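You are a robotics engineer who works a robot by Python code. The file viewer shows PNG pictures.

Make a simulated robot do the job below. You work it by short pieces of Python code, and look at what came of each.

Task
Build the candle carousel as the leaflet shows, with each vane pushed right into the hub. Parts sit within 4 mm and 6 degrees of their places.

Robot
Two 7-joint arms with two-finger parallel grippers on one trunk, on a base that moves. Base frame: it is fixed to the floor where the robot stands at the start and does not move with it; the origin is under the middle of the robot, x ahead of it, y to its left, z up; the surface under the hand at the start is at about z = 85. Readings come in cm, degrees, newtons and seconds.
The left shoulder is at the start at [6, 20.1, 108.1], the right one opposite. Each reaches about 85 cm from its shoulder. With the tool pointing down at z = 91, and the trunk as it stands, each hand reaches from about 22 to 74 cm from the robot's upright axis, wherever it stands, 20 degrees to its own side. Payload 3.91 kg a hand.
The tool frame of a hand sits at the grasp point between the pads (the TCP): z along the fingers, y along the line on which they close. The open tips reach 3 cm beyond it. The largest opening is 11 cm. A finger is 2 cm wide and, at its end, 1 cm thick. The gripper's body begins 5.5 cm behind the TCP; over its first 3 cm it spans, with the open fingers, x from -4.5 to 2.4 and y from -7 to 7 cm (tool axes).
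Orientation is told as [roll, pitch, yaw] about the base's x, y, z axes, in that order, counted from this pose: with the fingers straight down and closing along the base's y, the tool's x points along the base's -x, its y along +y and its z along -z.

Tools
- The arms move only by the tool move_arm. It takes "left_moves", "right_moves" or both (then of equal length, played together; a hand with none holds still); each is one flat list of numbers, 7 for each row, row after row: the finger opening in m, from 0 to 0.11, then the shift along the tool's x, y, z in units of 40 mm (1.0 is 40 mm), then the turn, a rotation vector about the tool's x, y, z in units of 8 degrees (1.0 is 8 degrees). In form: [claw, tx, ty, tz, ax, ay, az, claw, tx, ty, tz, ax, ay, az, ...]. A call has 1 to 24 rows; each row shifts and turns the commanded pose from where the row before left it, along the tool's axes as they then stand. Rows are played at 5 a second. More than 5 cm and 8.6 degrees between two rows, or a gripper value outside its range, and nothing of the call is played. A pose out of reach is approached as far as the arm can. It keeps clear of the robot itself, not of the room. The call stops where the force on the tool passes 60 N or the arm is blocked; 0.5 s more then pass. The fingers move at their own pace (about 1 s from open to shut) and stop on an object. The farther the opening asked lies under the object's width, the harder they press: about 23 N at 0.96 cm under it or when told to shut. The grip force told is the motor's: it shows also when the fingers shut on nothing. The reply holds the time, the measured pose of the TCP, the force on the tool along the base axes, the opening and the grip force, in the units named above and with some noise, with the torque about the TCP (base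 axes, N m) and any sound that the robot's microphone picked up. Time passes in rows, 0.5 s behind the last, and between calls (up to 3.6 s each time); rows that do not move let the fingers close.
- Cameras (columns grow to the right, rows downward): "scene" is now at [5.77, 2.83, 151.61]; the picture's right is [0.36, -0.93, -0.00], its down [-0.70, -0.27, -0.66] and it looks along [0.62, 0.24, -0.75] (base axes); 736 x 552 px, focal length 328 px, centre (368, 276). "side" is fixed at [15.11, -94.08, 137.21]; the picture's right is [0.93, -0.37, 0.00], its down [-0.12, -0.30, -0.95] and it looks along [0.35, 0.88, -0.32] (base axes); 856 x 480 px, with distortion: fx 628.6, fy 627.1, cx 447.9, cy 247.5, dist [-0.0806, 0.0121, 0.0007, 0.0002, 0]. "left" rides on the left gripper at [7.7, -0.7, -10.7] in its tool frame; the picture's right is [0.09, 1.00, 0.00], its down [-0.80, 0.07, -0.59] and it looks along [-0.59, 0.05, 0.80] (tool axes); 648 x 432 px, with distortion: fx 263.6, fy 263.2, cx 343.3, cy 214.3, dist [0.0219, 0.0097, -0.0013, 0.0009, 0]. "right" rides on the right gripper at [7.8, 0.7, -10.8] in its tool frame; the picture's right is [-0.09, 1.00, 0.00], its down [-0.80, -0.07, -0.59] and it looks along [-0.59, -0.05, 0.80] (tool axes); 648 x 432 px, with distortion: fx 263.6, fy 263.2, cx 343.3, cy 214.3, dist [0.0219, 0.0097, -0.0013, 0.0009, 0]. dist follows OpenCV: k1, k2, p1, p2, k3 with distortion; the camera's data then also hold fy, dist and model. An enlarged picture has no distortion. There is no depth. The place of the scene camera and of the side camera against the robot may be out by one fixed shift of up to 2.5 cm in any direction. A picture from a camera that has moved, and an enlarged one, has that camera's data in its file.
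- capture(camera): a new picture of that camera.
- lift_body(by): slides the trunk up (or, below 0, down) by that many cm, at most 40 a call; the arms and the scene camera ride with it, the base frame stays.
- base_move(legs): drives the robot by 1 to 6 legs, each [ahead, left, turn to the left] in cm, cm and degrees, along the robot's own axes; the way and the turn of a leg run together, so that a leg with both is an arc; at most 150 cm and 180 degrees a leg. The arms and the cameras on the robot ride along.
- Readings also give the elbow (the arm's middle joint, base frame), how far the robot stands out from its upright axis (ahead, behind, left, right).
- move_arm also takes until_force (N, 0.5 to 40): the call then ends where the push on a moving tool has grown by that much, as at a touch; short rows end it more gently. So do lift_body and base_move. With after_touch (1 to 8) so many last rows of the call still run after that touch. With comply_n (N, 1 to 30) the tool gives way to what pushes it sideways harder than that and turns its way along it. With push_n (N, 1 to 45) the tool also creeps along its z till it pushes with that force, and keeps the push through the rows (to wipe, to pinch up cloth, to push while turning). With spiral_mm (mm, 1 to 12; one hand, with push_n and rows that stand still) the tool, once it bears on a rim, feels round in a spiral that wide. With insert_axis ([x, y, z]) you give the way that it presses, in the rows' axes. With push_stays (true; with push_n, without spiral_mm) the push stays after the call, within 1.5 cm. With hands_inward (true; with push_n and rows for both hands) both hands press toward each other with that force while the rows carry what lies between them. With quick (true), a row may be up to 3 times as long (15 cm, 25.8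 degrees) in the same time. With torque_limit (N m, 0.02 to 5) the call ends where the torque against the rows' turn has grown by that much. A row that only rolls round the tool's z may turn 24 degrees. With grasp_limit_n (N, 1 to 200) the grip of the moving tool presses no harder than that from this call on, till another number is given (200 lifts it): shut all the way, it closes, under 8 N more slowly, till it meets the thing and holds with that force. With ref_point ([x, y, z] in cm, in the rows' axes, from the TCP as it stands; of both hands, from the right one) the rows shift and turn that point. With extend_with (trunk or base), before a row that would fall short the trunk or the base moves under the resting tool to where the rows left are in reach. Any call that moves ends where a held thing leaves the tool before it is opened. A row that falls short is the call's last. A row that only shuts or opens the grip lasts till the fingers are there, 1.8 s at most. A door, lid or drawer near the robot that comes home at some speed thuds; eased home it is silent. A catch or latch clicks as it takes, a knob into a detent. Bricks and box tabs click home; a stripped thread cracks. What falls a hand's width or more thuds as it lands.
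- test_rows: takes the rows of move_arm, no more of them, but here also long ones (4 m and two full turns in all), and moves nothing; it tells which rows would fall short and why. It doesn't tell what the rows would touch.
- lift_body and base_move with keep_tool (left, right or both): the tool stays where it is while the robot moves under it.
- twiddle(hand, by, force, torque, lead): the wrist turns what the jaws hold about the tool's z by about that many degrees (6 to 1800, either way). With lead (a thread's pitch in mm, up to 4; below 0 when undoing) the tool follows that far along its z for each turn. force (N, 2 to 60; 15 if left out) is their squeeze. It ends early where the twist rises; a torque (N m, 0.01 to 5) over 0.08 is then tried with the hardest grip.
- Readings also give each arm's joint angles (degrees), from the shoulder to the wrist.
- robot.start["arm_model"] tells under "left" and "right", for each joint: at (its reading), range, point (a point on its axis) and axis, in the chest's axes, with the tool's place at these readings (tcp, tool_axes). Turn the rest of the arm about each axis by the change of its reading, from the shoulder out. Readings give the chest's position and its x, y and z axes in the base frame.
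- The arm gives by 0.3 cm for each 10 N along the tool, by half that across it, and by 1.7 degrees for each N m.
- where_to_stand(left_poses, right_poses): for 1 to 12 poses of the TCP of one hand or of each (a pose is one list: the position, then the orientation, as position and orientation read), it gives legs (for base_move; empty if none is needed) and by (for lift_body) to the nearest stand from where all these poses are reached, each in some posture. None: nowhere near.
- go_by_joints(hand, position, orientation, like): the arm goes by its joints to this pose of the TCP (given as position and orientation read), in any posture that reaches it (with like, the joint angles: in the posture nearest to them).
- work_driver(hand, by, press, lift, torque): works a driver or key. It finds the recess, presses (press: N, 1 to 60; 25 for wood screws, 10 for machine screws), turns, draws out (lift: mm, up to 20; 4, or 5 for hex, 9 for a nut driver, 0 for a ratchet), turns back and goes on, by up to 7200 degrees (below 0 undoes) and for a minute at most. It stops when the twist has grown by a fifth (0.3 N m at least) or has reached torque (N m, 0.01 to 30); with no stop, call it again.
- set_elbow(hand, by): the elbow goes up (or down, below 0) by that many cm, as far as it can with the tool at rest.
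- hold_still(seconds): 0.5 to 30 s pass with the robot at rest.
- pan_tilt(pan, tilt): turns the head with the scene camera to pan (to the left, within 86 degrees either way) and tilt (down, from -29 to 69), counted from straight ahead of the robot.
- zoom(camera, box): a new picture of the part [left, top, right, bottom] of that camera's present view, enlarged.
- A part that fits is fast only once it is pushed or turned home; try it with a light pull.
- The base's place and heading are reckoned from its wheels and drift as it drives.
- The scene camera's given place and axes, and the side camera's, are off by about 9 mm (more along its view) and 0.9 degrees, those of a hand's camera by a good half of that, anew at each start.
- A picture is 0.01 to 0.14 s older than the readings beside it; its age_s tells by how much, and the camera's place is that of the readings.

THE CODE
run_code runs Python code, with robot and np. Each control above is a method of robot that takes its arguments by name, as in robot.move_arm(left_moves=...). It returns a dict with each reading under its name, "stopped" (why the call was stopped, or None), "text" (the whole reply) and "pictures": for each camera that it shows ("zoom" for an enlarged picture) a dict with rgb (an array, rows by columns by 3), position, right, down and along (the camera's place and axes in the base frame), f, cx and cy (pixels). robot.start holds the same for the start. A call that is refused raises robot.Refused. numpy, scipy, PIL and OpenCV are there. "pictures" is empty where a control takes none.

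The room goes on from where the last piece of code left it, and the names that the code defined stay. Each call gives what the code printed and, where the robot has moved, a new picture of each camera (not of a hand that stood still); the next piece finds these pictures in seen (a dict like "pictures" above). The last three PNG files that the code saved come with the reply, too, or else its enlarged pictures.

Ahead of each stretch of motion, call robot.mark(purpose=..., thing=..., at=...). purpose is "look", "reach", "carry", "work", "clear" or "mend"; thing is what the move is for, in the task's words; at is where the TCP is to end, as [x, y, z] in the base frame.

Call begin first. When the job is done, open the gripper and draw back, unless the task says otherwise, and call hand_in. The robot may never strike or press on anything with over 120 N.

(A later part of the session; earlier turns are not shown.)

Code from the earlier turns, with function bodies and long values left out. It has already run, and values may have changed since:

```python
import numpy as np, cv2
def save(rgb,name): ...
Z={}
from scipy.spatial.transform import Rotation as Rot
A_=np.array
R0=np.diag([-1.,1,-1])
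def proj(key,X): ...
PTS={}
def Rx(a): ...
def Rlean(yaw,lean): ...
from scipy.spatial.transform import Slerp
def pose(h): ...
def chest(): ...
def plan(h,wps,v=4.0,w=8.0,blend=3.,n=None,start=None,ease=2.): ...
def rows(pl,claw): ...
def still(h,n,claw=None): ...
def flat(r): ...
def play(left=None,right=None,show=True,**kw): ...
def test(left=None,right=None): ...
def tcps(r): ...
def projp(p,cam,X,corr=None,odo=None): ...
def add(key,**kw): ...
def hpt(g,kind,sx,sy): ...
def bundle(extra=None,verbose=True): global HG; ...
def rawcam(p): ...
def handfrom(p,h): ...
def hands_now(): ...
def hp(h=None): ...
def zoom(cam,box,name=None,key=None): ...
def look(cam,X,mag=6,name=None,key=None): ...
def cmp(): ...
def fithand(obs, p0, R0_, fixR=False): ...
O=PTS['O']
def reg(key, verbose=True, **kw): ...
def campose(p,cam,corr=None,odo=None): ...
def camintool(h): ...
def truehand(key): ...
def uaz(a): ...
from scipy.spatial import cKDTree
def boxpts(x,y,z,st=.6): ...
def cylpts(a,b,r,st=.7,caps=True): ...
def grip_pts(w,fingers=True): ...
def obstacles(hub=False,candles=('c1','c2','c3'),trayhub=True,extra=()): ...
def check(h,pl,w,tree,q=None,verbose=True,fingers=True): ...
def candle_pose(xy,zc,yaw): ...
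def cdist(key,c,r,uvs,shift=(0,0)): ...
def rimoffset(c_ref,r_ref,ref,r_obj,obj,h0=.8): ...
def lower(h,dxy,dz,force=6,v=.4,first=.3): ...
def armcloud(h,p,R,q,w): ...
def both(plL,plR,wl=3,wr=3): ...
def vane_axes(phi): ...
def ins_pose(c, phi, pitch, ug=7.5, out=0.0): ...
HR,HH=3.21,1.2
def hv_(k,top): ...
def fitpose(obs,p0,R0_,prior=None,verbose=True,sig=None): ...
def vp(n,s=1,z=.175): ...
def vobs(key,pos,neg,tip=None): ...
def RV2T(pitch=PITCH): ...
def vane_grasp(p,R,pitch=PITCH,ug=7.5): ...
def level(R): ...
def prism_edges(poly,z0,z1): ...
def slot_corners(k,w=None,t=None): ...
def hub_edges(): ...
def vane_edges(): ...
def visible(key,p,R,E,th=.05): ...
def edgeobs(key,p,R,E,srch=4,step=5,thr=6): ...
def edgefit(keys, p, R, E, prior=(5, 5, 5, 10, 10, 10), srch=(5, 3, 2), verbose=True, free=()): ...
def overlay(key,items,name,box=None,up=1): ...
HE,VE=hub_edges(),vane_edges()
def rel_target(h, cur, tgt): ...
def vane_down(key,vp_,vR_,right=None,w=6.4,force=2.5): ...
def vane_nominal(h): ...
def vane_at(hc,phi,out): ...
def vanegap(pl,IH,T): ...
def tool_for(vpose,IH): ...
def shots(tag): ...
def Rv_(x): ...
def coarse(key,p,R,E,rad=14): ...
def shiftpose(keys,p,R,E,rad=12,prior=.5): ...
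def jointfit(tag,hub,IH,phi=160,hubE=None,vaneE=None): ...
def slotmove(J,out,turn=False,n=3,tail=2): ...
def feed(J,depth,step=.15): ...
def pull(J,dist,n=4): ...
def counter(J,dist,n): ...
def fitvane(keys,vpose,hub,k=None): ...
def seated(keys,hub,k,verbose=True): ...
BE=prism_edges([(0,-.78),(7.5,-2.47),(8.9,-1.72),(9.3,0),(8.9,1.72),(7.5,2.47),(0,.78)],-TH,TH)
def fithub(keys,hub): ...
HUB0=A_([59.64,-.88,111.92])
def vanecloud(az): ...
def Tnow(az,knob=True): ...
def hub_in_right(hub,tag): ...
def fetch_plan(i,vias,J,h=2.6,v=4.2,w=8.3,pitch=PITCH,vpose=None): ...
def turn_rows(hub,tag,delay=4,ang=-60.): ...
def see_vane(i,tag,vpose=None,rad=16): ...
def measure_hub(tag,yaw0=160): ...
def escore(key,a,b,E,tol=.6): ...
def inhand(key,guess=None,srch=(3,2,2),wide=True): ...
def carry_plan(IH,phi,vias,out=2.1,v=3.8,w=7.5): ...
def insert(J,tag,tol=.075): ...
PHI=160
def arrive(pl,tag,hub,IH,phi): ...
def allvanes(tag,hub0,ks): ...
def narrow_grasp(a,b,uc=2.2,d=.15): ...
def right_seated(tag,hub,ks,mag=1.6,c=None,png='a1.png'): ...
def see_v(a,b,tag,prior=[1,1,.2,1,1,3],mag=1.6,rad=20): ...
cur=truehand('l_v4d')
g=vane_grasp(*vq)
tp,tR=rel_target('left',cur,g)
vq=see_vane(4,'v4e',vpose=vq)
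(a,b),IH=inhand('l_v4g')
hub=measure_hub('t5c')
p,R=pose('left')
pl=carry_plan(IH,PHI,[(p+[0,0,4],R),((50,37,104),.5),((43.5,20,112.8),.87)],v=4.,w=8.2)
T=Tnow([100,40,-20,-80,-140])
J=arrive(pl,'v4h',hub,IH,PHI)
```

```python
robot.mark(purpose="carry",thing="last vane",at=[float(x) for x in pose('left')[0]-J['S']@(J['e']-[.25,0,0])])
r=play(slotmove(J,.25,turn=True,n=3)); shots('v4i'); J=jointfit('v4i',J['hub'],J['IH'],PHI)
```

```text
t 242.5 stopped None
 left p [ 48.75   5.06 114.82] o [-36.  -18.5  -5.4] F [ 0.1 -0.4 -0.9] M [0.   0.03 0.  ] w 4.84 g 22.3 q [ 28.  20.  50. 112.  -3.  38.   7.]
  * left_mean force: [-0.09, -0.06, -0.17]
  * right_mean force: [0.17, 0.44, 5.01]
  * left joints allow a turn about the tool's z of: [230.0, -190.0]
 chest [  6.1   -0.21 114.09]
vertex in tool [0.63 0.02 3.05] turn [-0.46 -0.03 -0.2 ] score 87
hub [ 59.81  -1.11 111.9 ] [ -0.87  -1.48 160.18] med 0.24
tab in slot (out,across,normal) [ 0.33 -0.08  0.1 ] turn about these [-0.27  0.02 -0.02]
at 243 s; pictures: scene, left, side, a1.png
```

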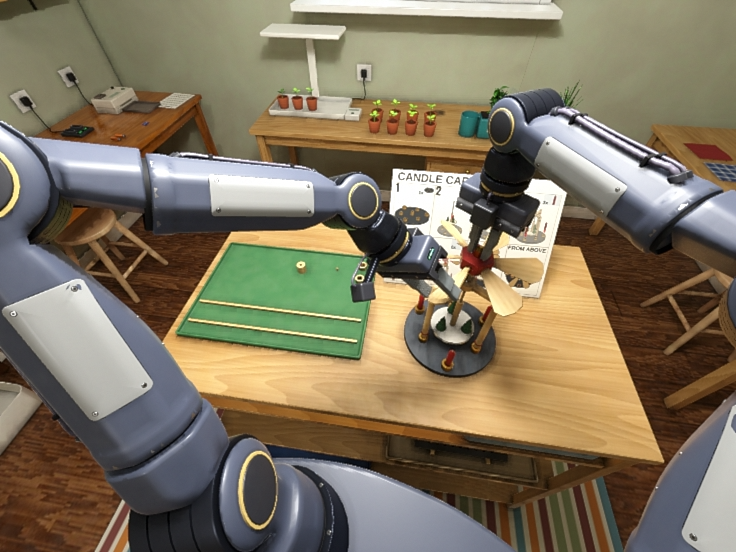

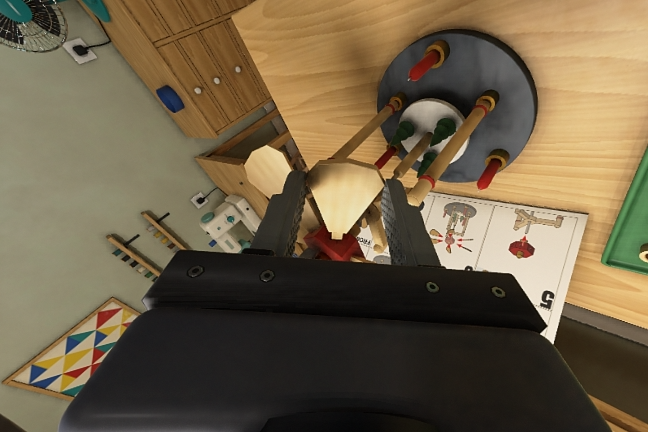

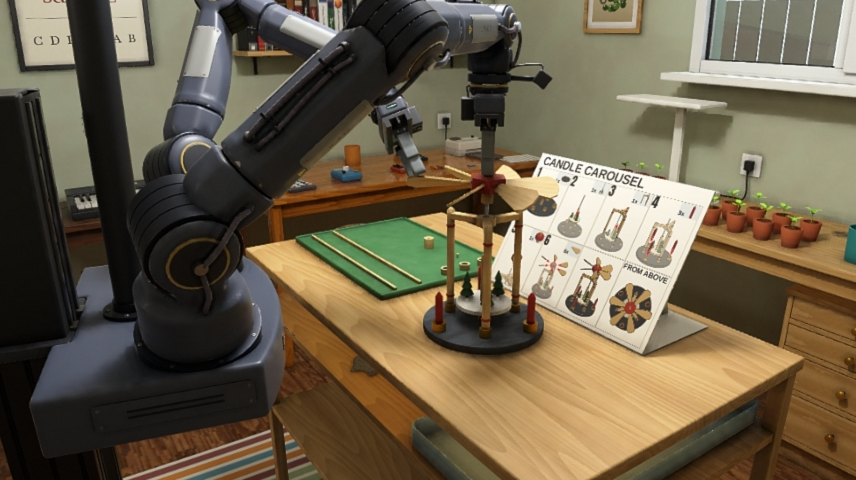

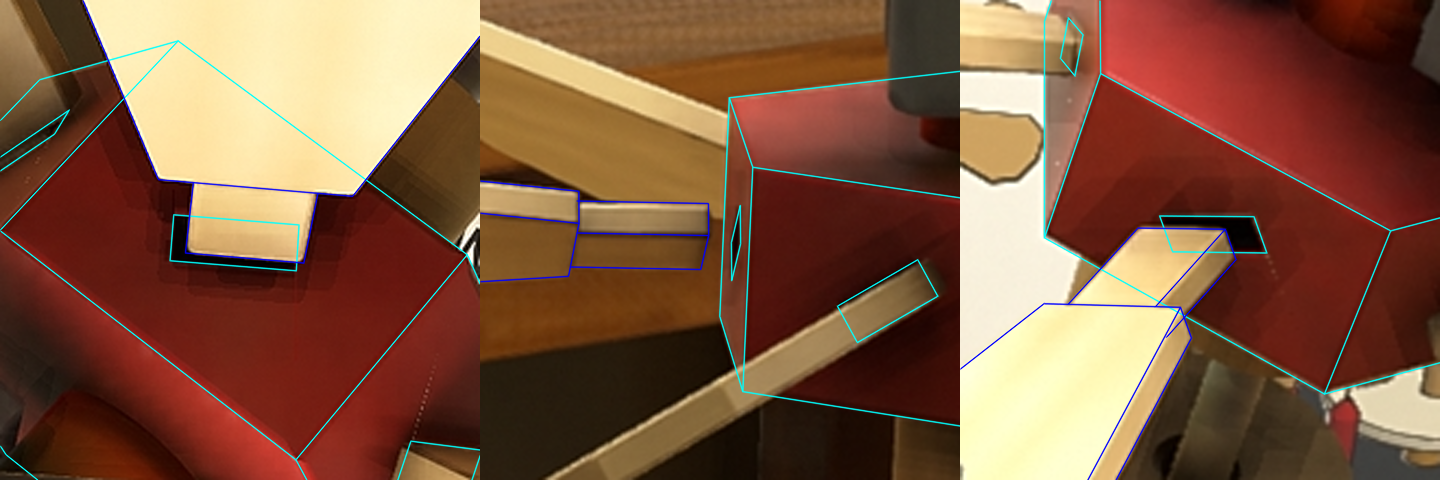

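```python
robot.mark(purpose="work",thing="last vane, pushed into the hub",at=[float(x) for x in pose('left')[0]-J['S']@(J['e']-[-1.39,0,0])])
J=insert(J,'v4j')
```

```text
vertex in tool [0.63 0.01 3.05] turn [-0.55 -0.04 -0.22] score 89
hub [ 59.83  -1.09 111.9 ] [ -0.81  -1.5  160.15] med 0.22
tab in slot (out,across,normal) [ 0.12 -0.04 -0.01] turn about these [-0.37  0.05  0.02]
t 246.3 stopped stopped in row 13 (left hand): the force on the tool changed by as much as was asked; the commanded pose now lies on the row's line, as far along as the tool got
 left p [ 50.25   4.13 114.68] o [-35.9 -18.1  -5.4] F [-0.1 -0.1 -0.8] M [-0.02  0.03  0.03] w 4.84 g 22.5 q [ 24.  23.  48. 108.  -6.  38.   9.]
  * left joints allow a turn about the tool's z of: [230.0, -190.0]
  * stopped in row 13 (left hand): the force on the tool changed by as much as was asked; the commanded pose now lies on the row's line, as far along as the tool got
 chest [  6.14  -0.21 114.08]
vertex in tool [0.61 0.02 3.09] turn [-0.6   1.62 -0.02] score 91
hub [ 59.92  -1.15 111.91] [ -0.56  -1.37 160.16] med 0.26
tab in slot (out,across,normal) [-1.36  0.01  0.02] turn about these [-0.58  0.94  0.56]
at 246 s; pictures: scene, left, side, a1.png
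```

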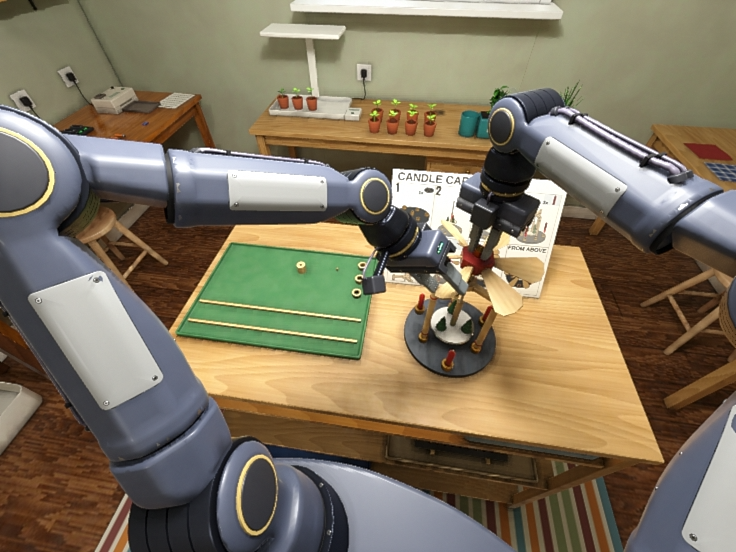

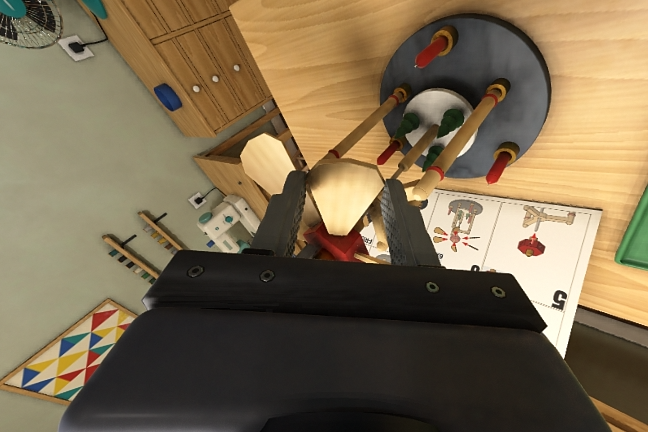

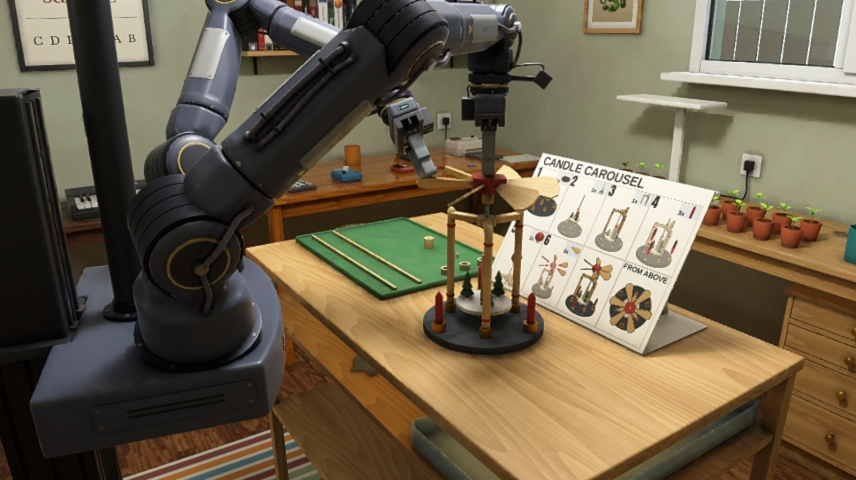

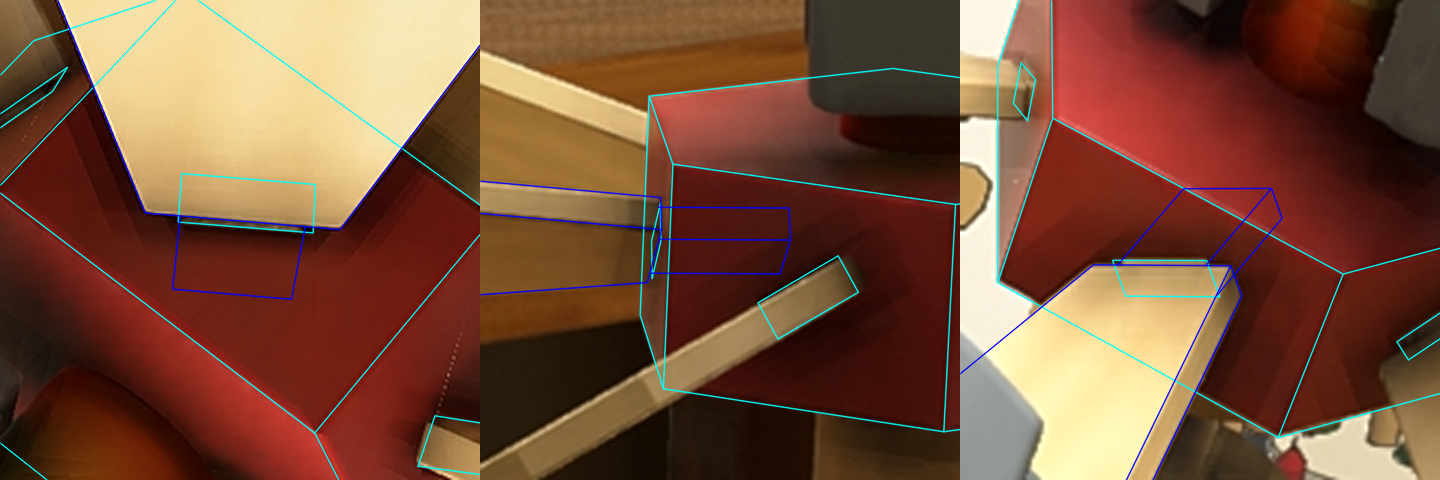

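```python
robot.mark(purpose="clear",thing="last vane",at=[float(x) for x in pose('left')[0]])
r=play(still('left',1,6.4))
hub,fits=allvanes('v4k',J['hub'],(0,-1,-2,-3,-4,-5))
ims=[]
for cam,az in (('left',160),('left',100),('left',220),('right',40),('right',-20),('right',-80),('scene',100),('scene',220),('side',-80)):
    key='g_%s%d'%(cam,az); look(cam,hub[0]+2.5*uaz(az),6,None,key); u,v=proj(key,hub[0]+2.5*uaz(az))[0]
    im=Z[key]['rgb']; hf=130 if cam in('left','right') else 70
    M=A_([[400/(2*hf),0,-(u-hf)*400/(2*hf)],[0,400/(2*hf),-(v-hf)*400/(2*hf)]])
    im=cv2.warpAffine(im,M,(400,400),flags=cv2.INTER_CUBIC); im=np.ascontiguousarray((255*(im/255.)**.7).astype(np.uint8))
    cv2.putText(im,'%s %d'%(cam,az),(5,20),0,.7,(0,255,255),2); ims.append(im)
save(np.concatenate([np.concatenate(ims[i:i+3],1) for i in (0,3,6)],0),'a2.png')
```

```text
t 246.9 stopped None
 left p [ 50.25   4.09 114.72] o [-36.  -18.   -5.6] F [-0.4  0.2  0.1] M [-0.01  0.01  0.  ] w 6.47 g 0.0 q [ 24.  23.  48. 108.  -6.  39.  10.]
  * left_mean force: [0.08, -0.05, -0.2]
  * right_mean force: [-0.37, -0.2, 1.2]
  * left joints allow a turn about the tool's z of: [230.0, -190.0]
 chest [  6.14  -0.21 114.09]
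edgefit p [ 59.93  -1.1  111.89] rpy [ -0.47  -1.33 160.13] n 320 med 0.3
face 0 shoulder in slot [ 0.05  0.05 -0.01] turn [0.05 2.06 0.37] total 2.1 score 281
face -1 shoulder in slot [-0.25  0.02 -0.  ] turn [ 0.24  2.3  -0.88] total 2.5 score 130
face -2 shoulder in slot [ 0.13  0.04 -0.01] turn [-0.34  1.96 -3.38] total 3.9 score 88
face -3 shoulder in slot [ 0.01 -0.07 -0.  ] turn [-0.2   2.05 -2.82] total 3.5 score 69
face -4 shoulder in slot [ 0.09 -0.05 -0.02] turn [-0.69  2.17 -2.99] total 3.8 score 176
face -5 shoulder in slot [ 0.12 -0.04  0.  ] turn [-0.4   2.51 -2.98] total 3.9 score 206
Traceback (most recent call last):
  File "code130", line 6, in <module>
    key='g_%s%d'%(cam,az); look(cam,hub[0]+2.5*uaz(az),6,None,key); u,v=proj(key,hub[0]+2.5*uaz(az))[0]
                                                                        ~~~~^^^^^^^^^^^^^^^^^^^^^^^^
  File "code8", line 23, in proj
    def proj(key,X): return projp(Z[key],CAMOF[key[0]],X)
                                         ~~~~~^^^^^^^^
KeyError: 'g'
at 247 s; pictures: scene, left, side, a1.png
```

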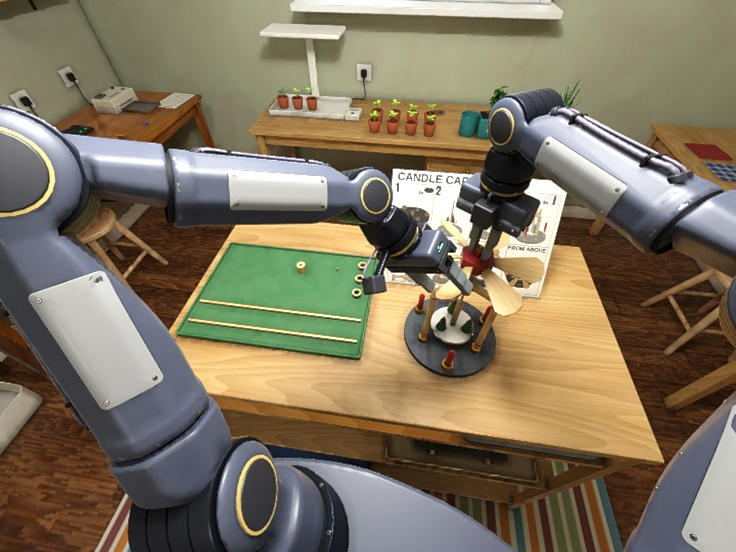

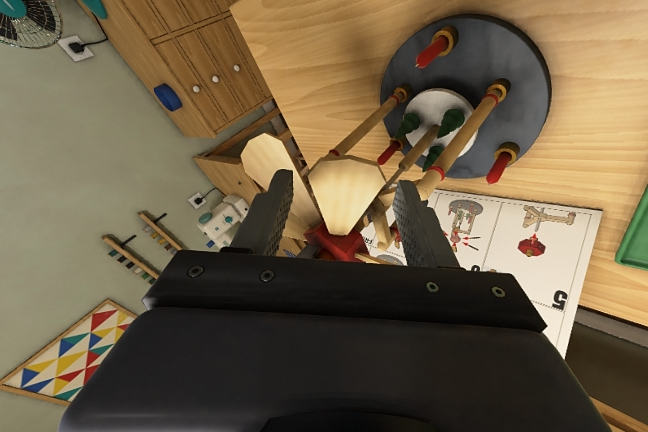

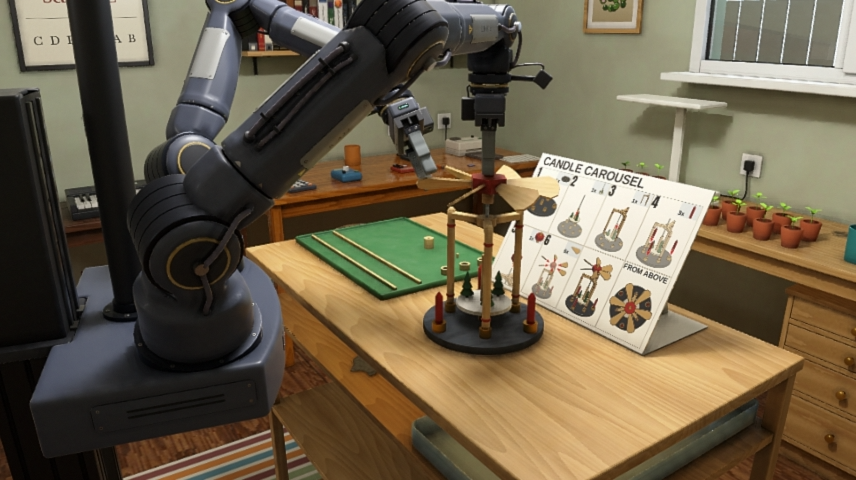

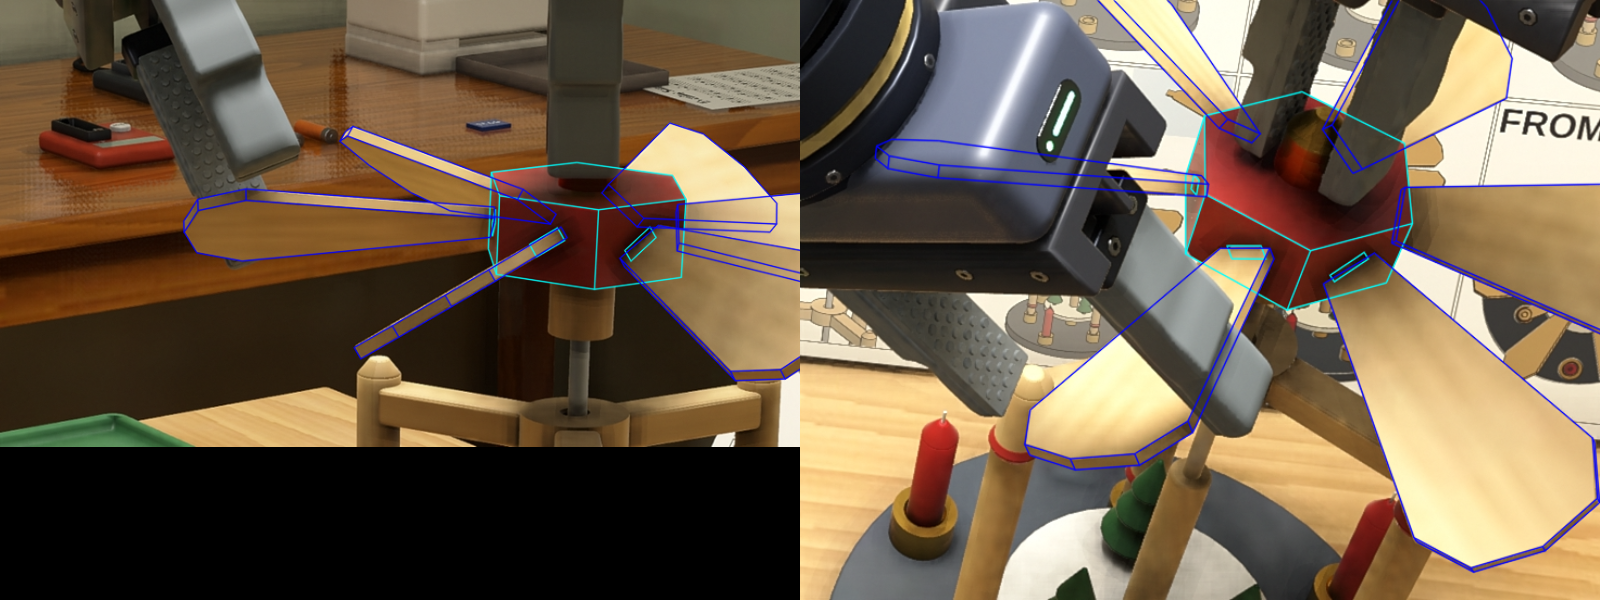

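```python
ims=[]; PRE={'left':'l','right':'r','scene':'c','side':'s'}
for cam,az in (('left',160),('left',100),('left',220),('right',40),('right',-20),('right',-80),('scene',100),('scene',220),('side',-80)):
    key='%s_gap%d'%(PRE[cam],az); look(cam,hub[0]+2.5*uaz(az),6,None,key); u,v=proj(key,hub[0]+2.5*uaz(az))[0]
    im=Z[key]['rgb']; hf=130 if cam in('left','right') else 70
    M=A_([[400/(2*hf),0,-(u-hf)*400/(2*hf)],[0,400/(2*hf),-(v-hf)*400/(2*hf)]])
    im=cv2.warpAffine(im,M,(400,400),flags=cv2.INTER_CUBIC); im=np.ascontiguousarray((255*(im/255.)**.7).astype(np.uint8))
    cv2.putText(im,'%s %d'%(cam,az),(5,20),0,.7,(0,255,255),2); ims.append(im)
save(np.concatenate([np.concatenate(ims[i:i+3],1) for i in (0,3,6)],0),'a2.png')
print(HR, len(HE))
```

```text
3.21 42
at 247 s; pictures: a2.png
```

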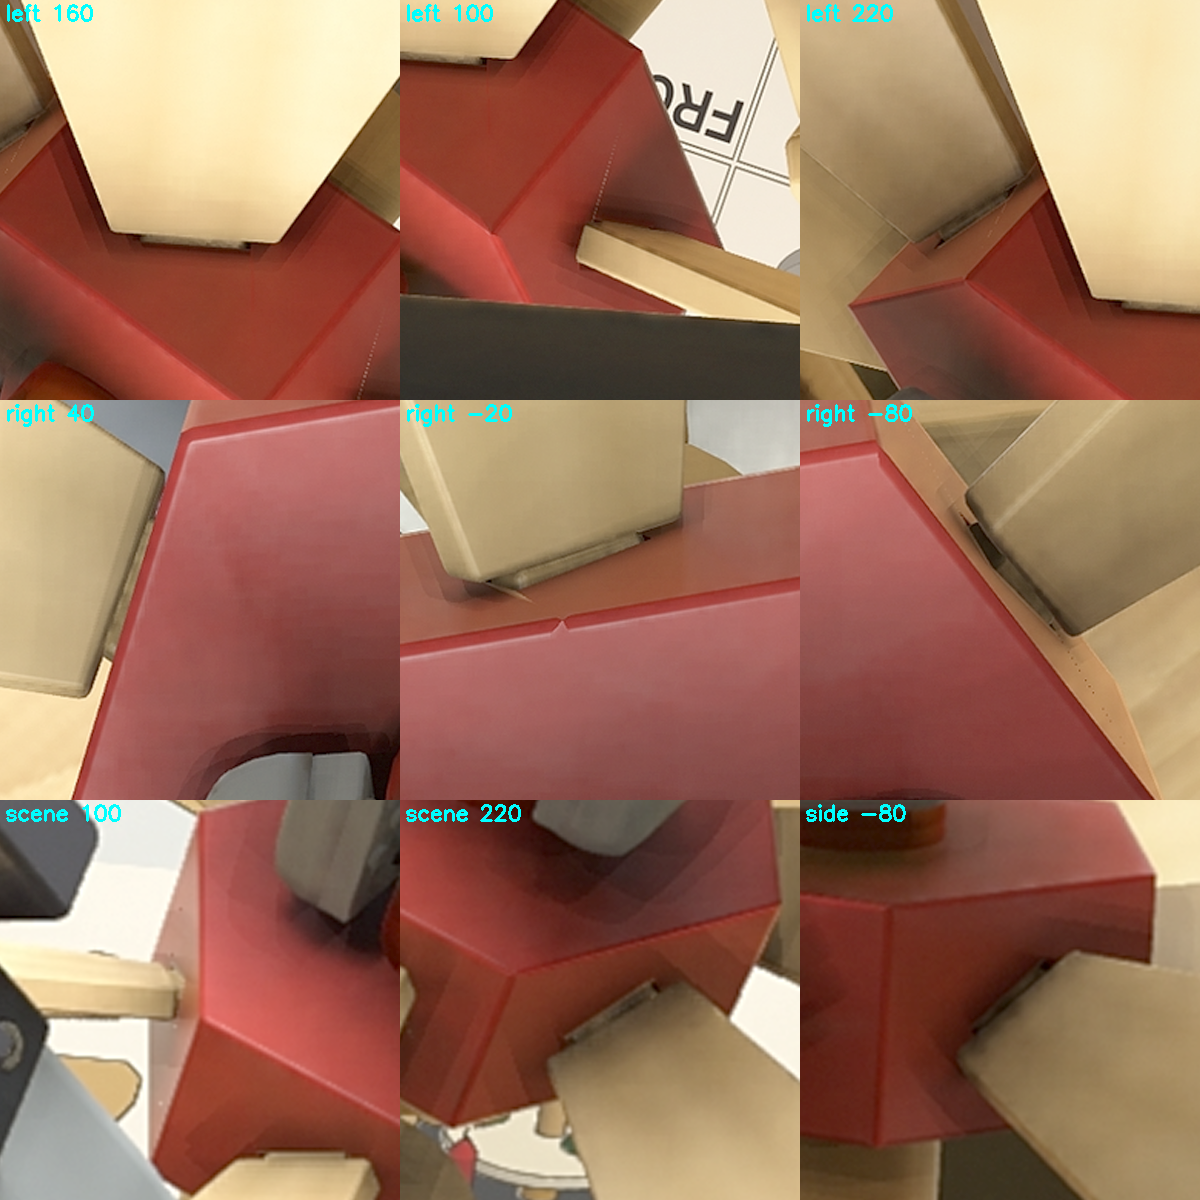

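```python
p,R=pose('left')
plL=plan('left',[(p+4*J['S'][:,2]+2.5*J['S'][:,0],R),((42,24,118),Slerp([0,1],Rot.from_matrix([R,Rlean(0,10)]))(.8).as_matrix())],v=3.,w=6,blend=2.2)
pr,Rr_=pose('right'); p1=pr+[-.15,.2,0]
c=[(pr,Rr_),(p1,Rr_)]+[(p1,Rr_)]*6
up=plan('right',[(p1+[0,0,6],Rr_),((50,-24,124),Rlean(140,0))],v=3.,w=6,blend=2.5,start=(p1,Rr_))
plR=c+up[1:]
Rr=rows(plR,[0,0,0]+[4.]*(len(plR)-4)); Lr=rows(plL,6.4)
T=Tnow([160,100,40,-20,-80,-140])
print(len(Lr),len(Rr)); check('left',plL,6.4,T); check('right',plR,4,T); both(plL,plR,6.4,4); test(Lr,Rr)
for p_,R_ in plR: print(np.round(p_,1))
```

```text
10 20
left hand gap [ 0.4  0.8  2.7  4.8  6.2  7.7  9.4 11.7 13.9 15.5 16.1] arm gap 18.4 low 109.8 ik 0.01 q [ 42. -11.  41. 114.  -6.  63.  -2.]
right hand gap [ 0.7  0.7  0.7  0.7  0.7  0.7  0.7  0.7  0.9  1.7  4.   4.8  5.3  6.8  7.4  7.6  8.6 10.1 12.  13.6 14.2] arm gap 16.6 low 113.7 ik 0.0 q [  19.   13.   35.   84.  -26.   91. -123.]
arms gap [ 4.1  4.2  5.4  6.8  8.6 10.2 11.8 13.3 15.  16.4 17.3 18.4 19.8 21.5 23.3 25.3 27.4 28.  28.  28.1 28.1]
20 rows; every row is in reach
[ 60.   -0.9 116.8]
[ 59.8  -0.7 116.8]
[ 59.8  -0.7 116.8]
[ 59.8  -0.7 116.8]
[ 59.8  -0.7 116.8]
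[ 59.8  -0.7 116.8]
[ 59.8  -0.7 116.8]
[ 59.8  -0.7 116.8]
[ 59.8  -0.7 117.5]
[ 59.8  -0.7 119.5]
[ 59.5  -1.4 122.1]
[ 58.6  -3.7 122.9]
[ 57.5  -6.2 123.1]
[ 56.4  -8.8 123.2]
[ 55.3 -11.3 123.3]
[ 54.3 -13.9 123.5]
[ 53.2 -16.4 123.6]
[ 52.1 -18.9 123.7]
[ 51.1 -21.5 123.9]
[ 50.3 -23.4 124. ]
[ 50. -24. 124.]
at 247 s; pictures: scene, side
```

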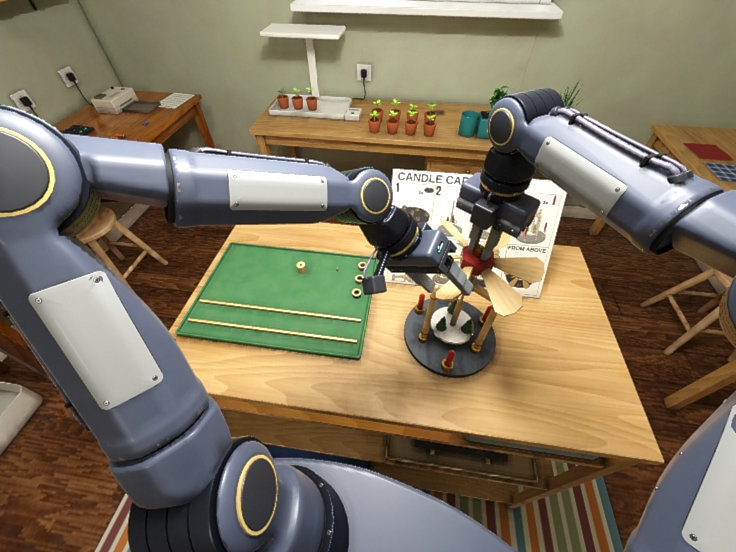

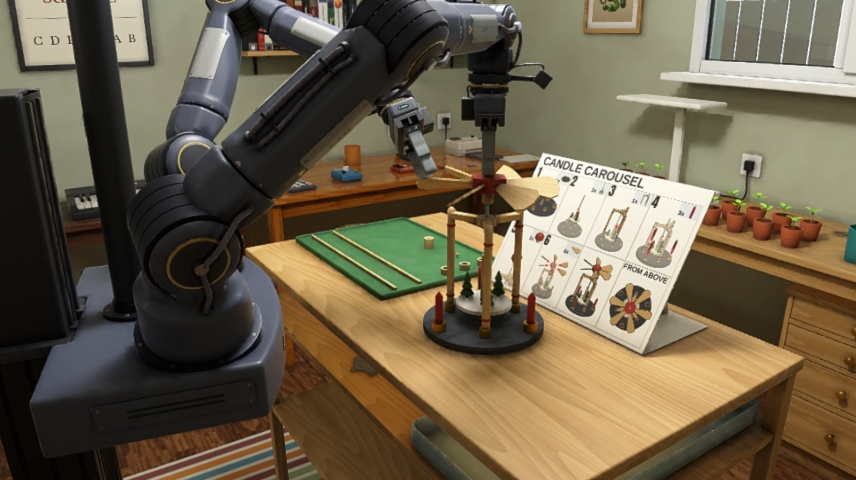

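```python
robot.mark(purpose="clear",thing="finished candle carousel",at=[50.,-24.,124.])
r=play(Lr,Rr)
hub=measure_hub('end')
look('side',HUB0,4.5,None,'s_endw'); look('scene',HUB0,4.5,None,'c_endw')
keys=['s_endw','c_endw']; hub=fithub(['s_end','c_end'],hub)
fits=[seated(keys,hub,k) for k in (0,-1,-2,-3,-4,-5)]
overlay('c_endw',[(*hub,HE,(0,255,255))]+[(a,b,BE,(0,0,255)) for a,b in fits],'a1.png',None,1.5)
look('side',A_([59.7,-.8,100]),2.4,'a2.png','s_fin'); look('scene',A_([62,-.8,99]),3,'a3.png','c_fin')
```

```text
t 252.1 stopped None
 left p [ 42.05  24.11 118.02] o [ -7.1 -11.5  -1.2] F [-0.4  0.3 -0.2] M [0.03 0.01 0.01] w 6.47 g 0.1 q [ 42.  -9.  41. 113.  -7.  62.  -2.]
 right p [ 50.13 -23.79 123.92] o [ -0.4   0.  140.2] F [-0.2 -1.  -0.2] M [0.02 0.01 0.02] w 3.98 g 0.1 q [  17.   15.   34.   83.  -27.   90. -122.]
  * left joints allow a turn about the tool's z of: [170.0, -250.0]
  * right joints allow a turn about the tool's z of: [300.0, -50.0]
 chest [  6.    -0.04 114.19]
hub [ 59.73  -1.02 111.88] [ -0.9   -1.45 160.15] 248
edgefit p [ 59.73  -1.02 111.88] rpy [ -0.91  -1.45 160.15] n 352 med 0.28
face 0 shoulder in slot [ 0.06  0.05 -0.  ] turn [0.28 2.3  0.08] total 2.3 score 244
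face -1 shoulder in slot [ 0.08  0.13 -0.02] turn [ 0.02  2.25 -2.98] total 3.7 score 143
face -2 shoulder in slot [ 0.09  0.02 -0.02] turn [-0.25  2.14 -3.44] total 4.1 score 90
face -3 shoulder in slot [ 0.1  -0.02  0.05] turn [-0.71  2.68 -3.21] total 4.2 score 116
face -4 shoulder in slot [ 0.12 -0.03  0.01] turn [-0.48  2.23 -3.11] total 3.9 score 178
face -5 shoulder in slot [ 0.12 -0.03  0.  ] turn [-0.15  2.21 -3.14] total 3.8 score 158
at 252 s; pictures: scene, right, left, side, a1.png, a2.png, a3.png
```

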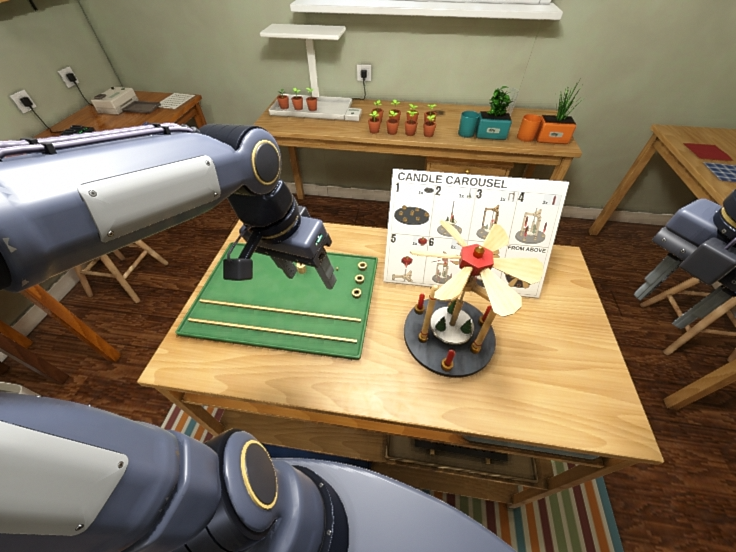

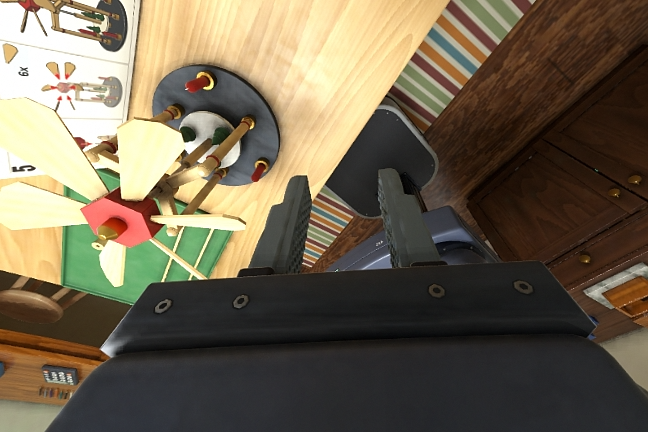

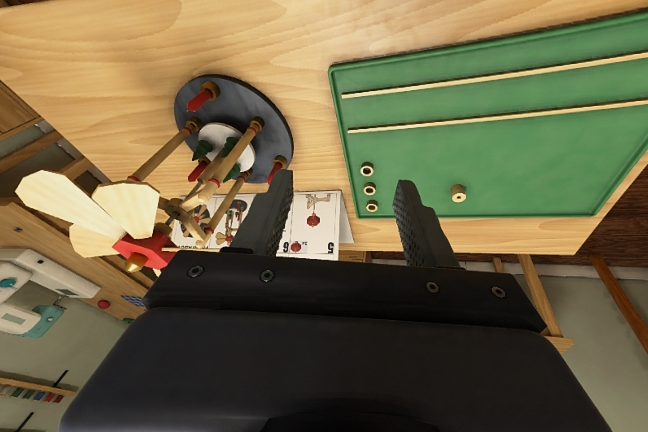

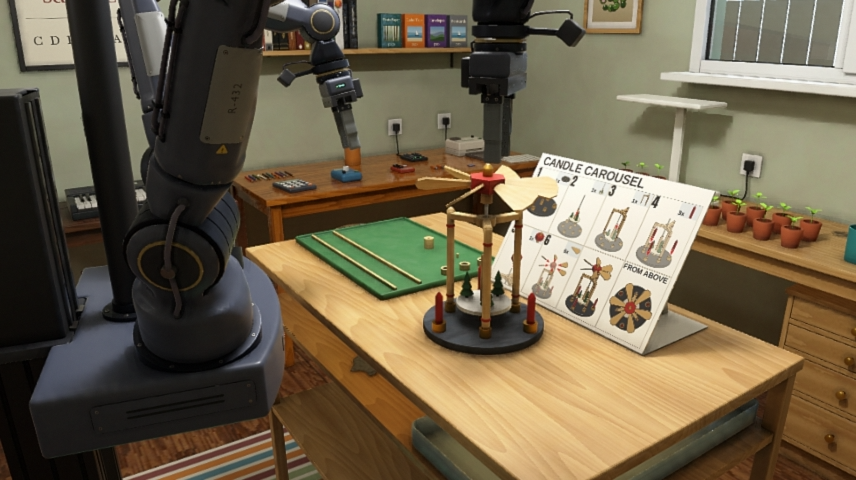

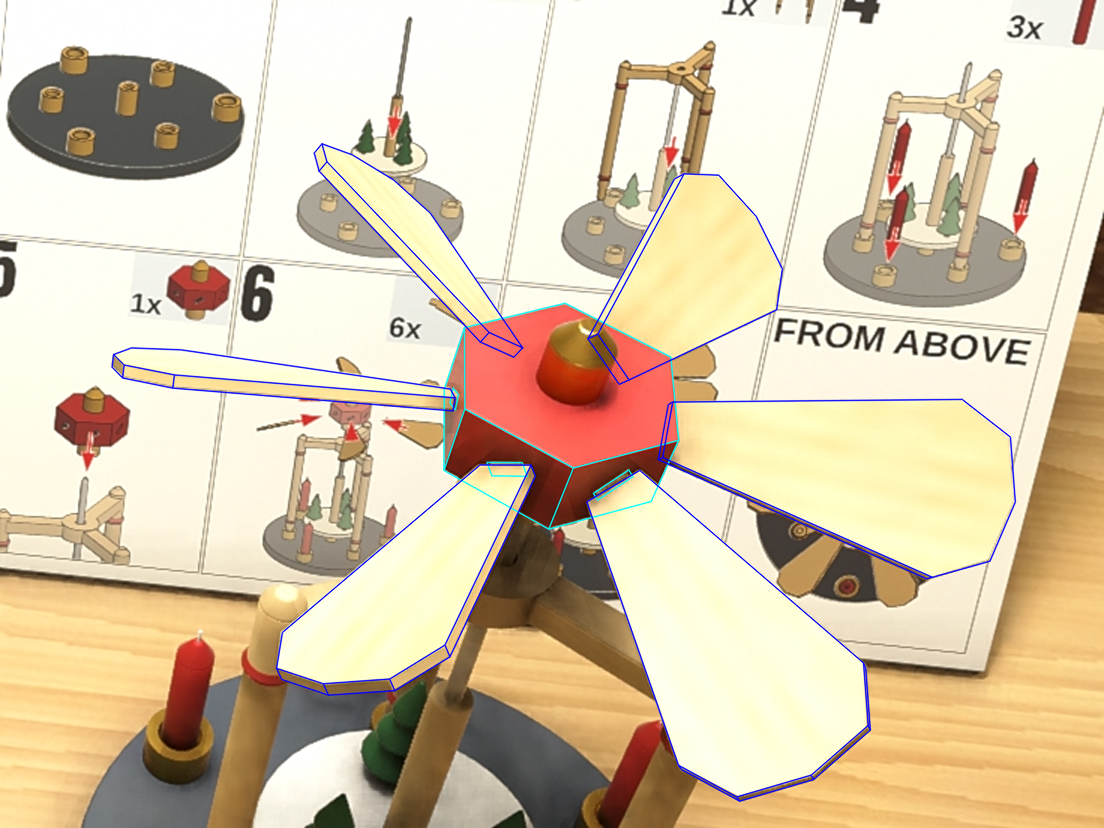

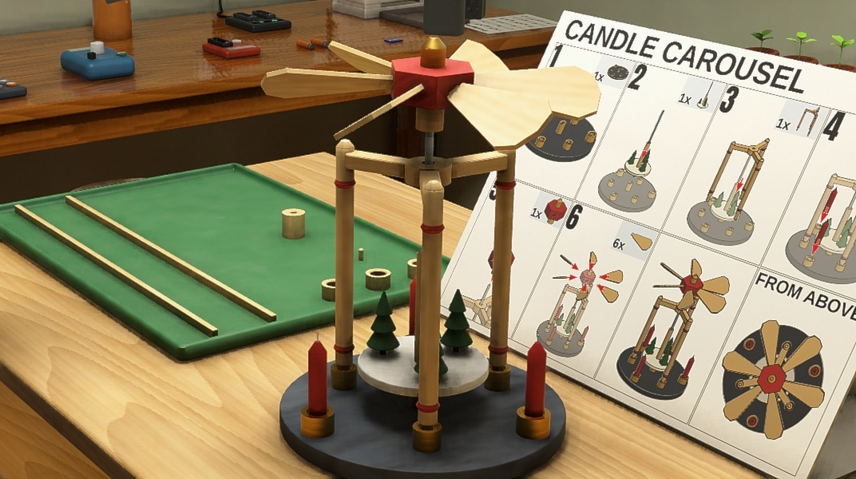

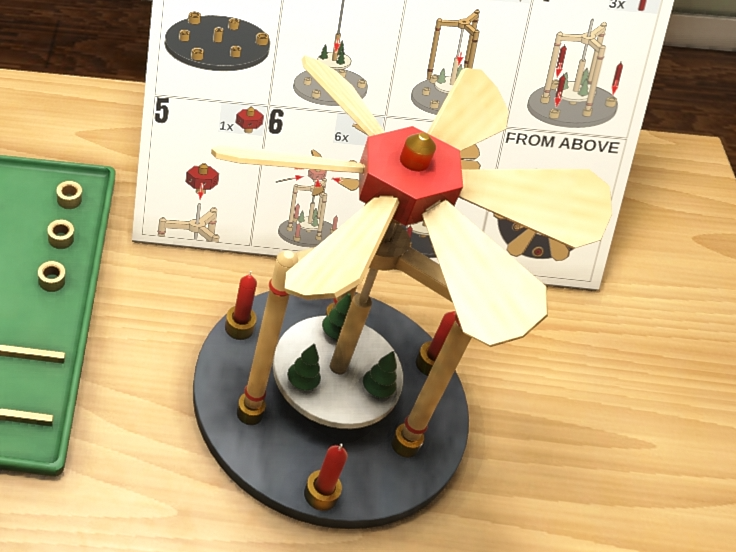

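```python
for n in 'ABCDEF':
    d=A_(PTS[n])[:2]-O[:2]; print(n,np.round(PTS[n],2),round(np.degrees(np.arctan2(d[1],d[0])),1),round(np.hypot(*d),2))
r=robot.zoom(camera='side',box=[560,255,700,335]); im=r['pictures']['zoom']['rgb']; save(cv2.resize(im,None,fx=1.4,fy=1.4),'a1.png')
look('side',A_([59.7,-.8,91]),4.5,'a2.png','s_fin2')
look('left',A_([59.7,-.8,93]),3,'a3.png','l_fin2')
```

```text
A [50.64 -1.96 88.21] -172.5 9.15
B [55.49  4.8  88.17] 127.2 6.99
C [63.25  7.72 88.21] 67.4 9.2
D [66.62  0.14 88.18] 7.5 6.97
E [65.29 -8.03 88.21] -52.5 9.16
F [57.01 -7.22 88.18] -112.7 6.99
at 252 s; pictures: a1.png, a2.png, a3.png
```

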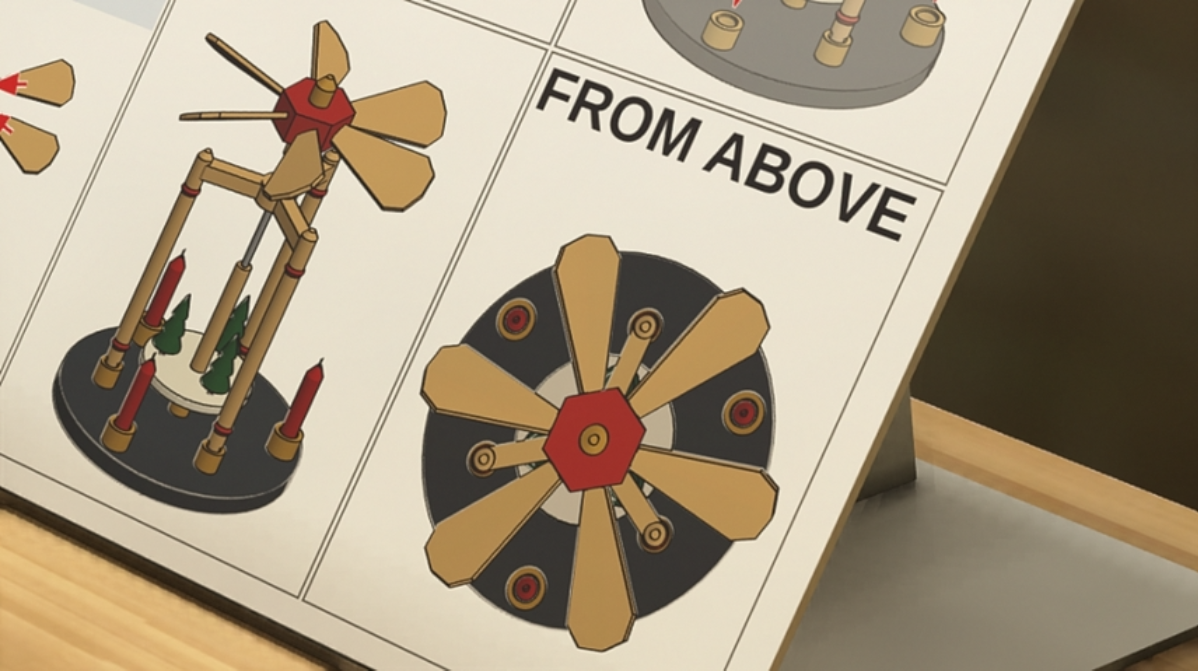

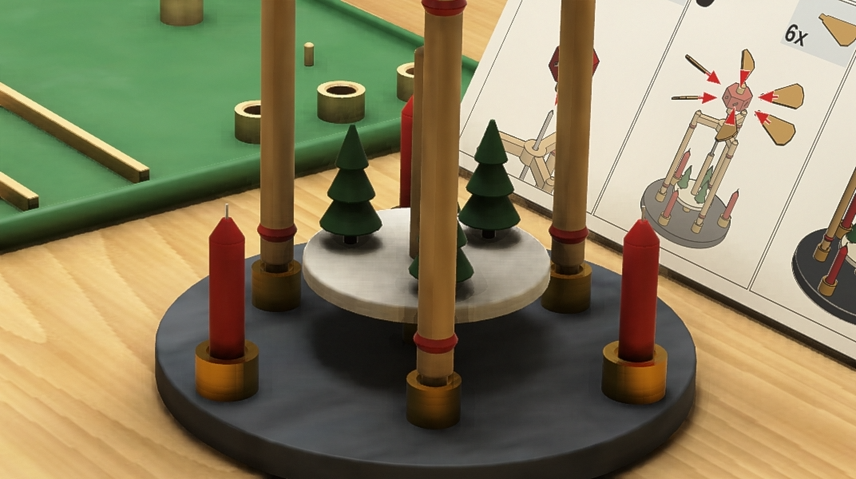

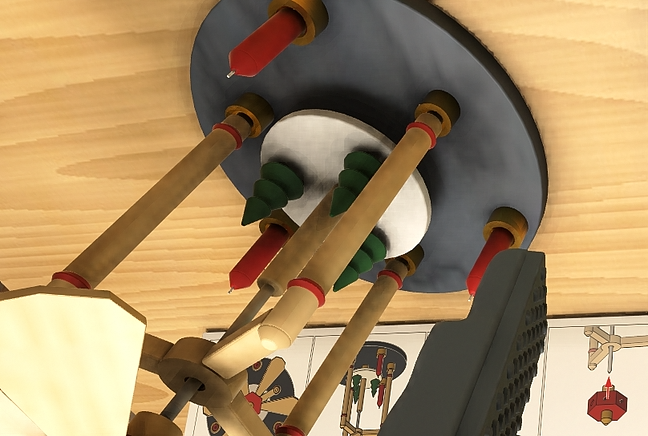

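Request:
hand_in()

```text
Handed in.
```

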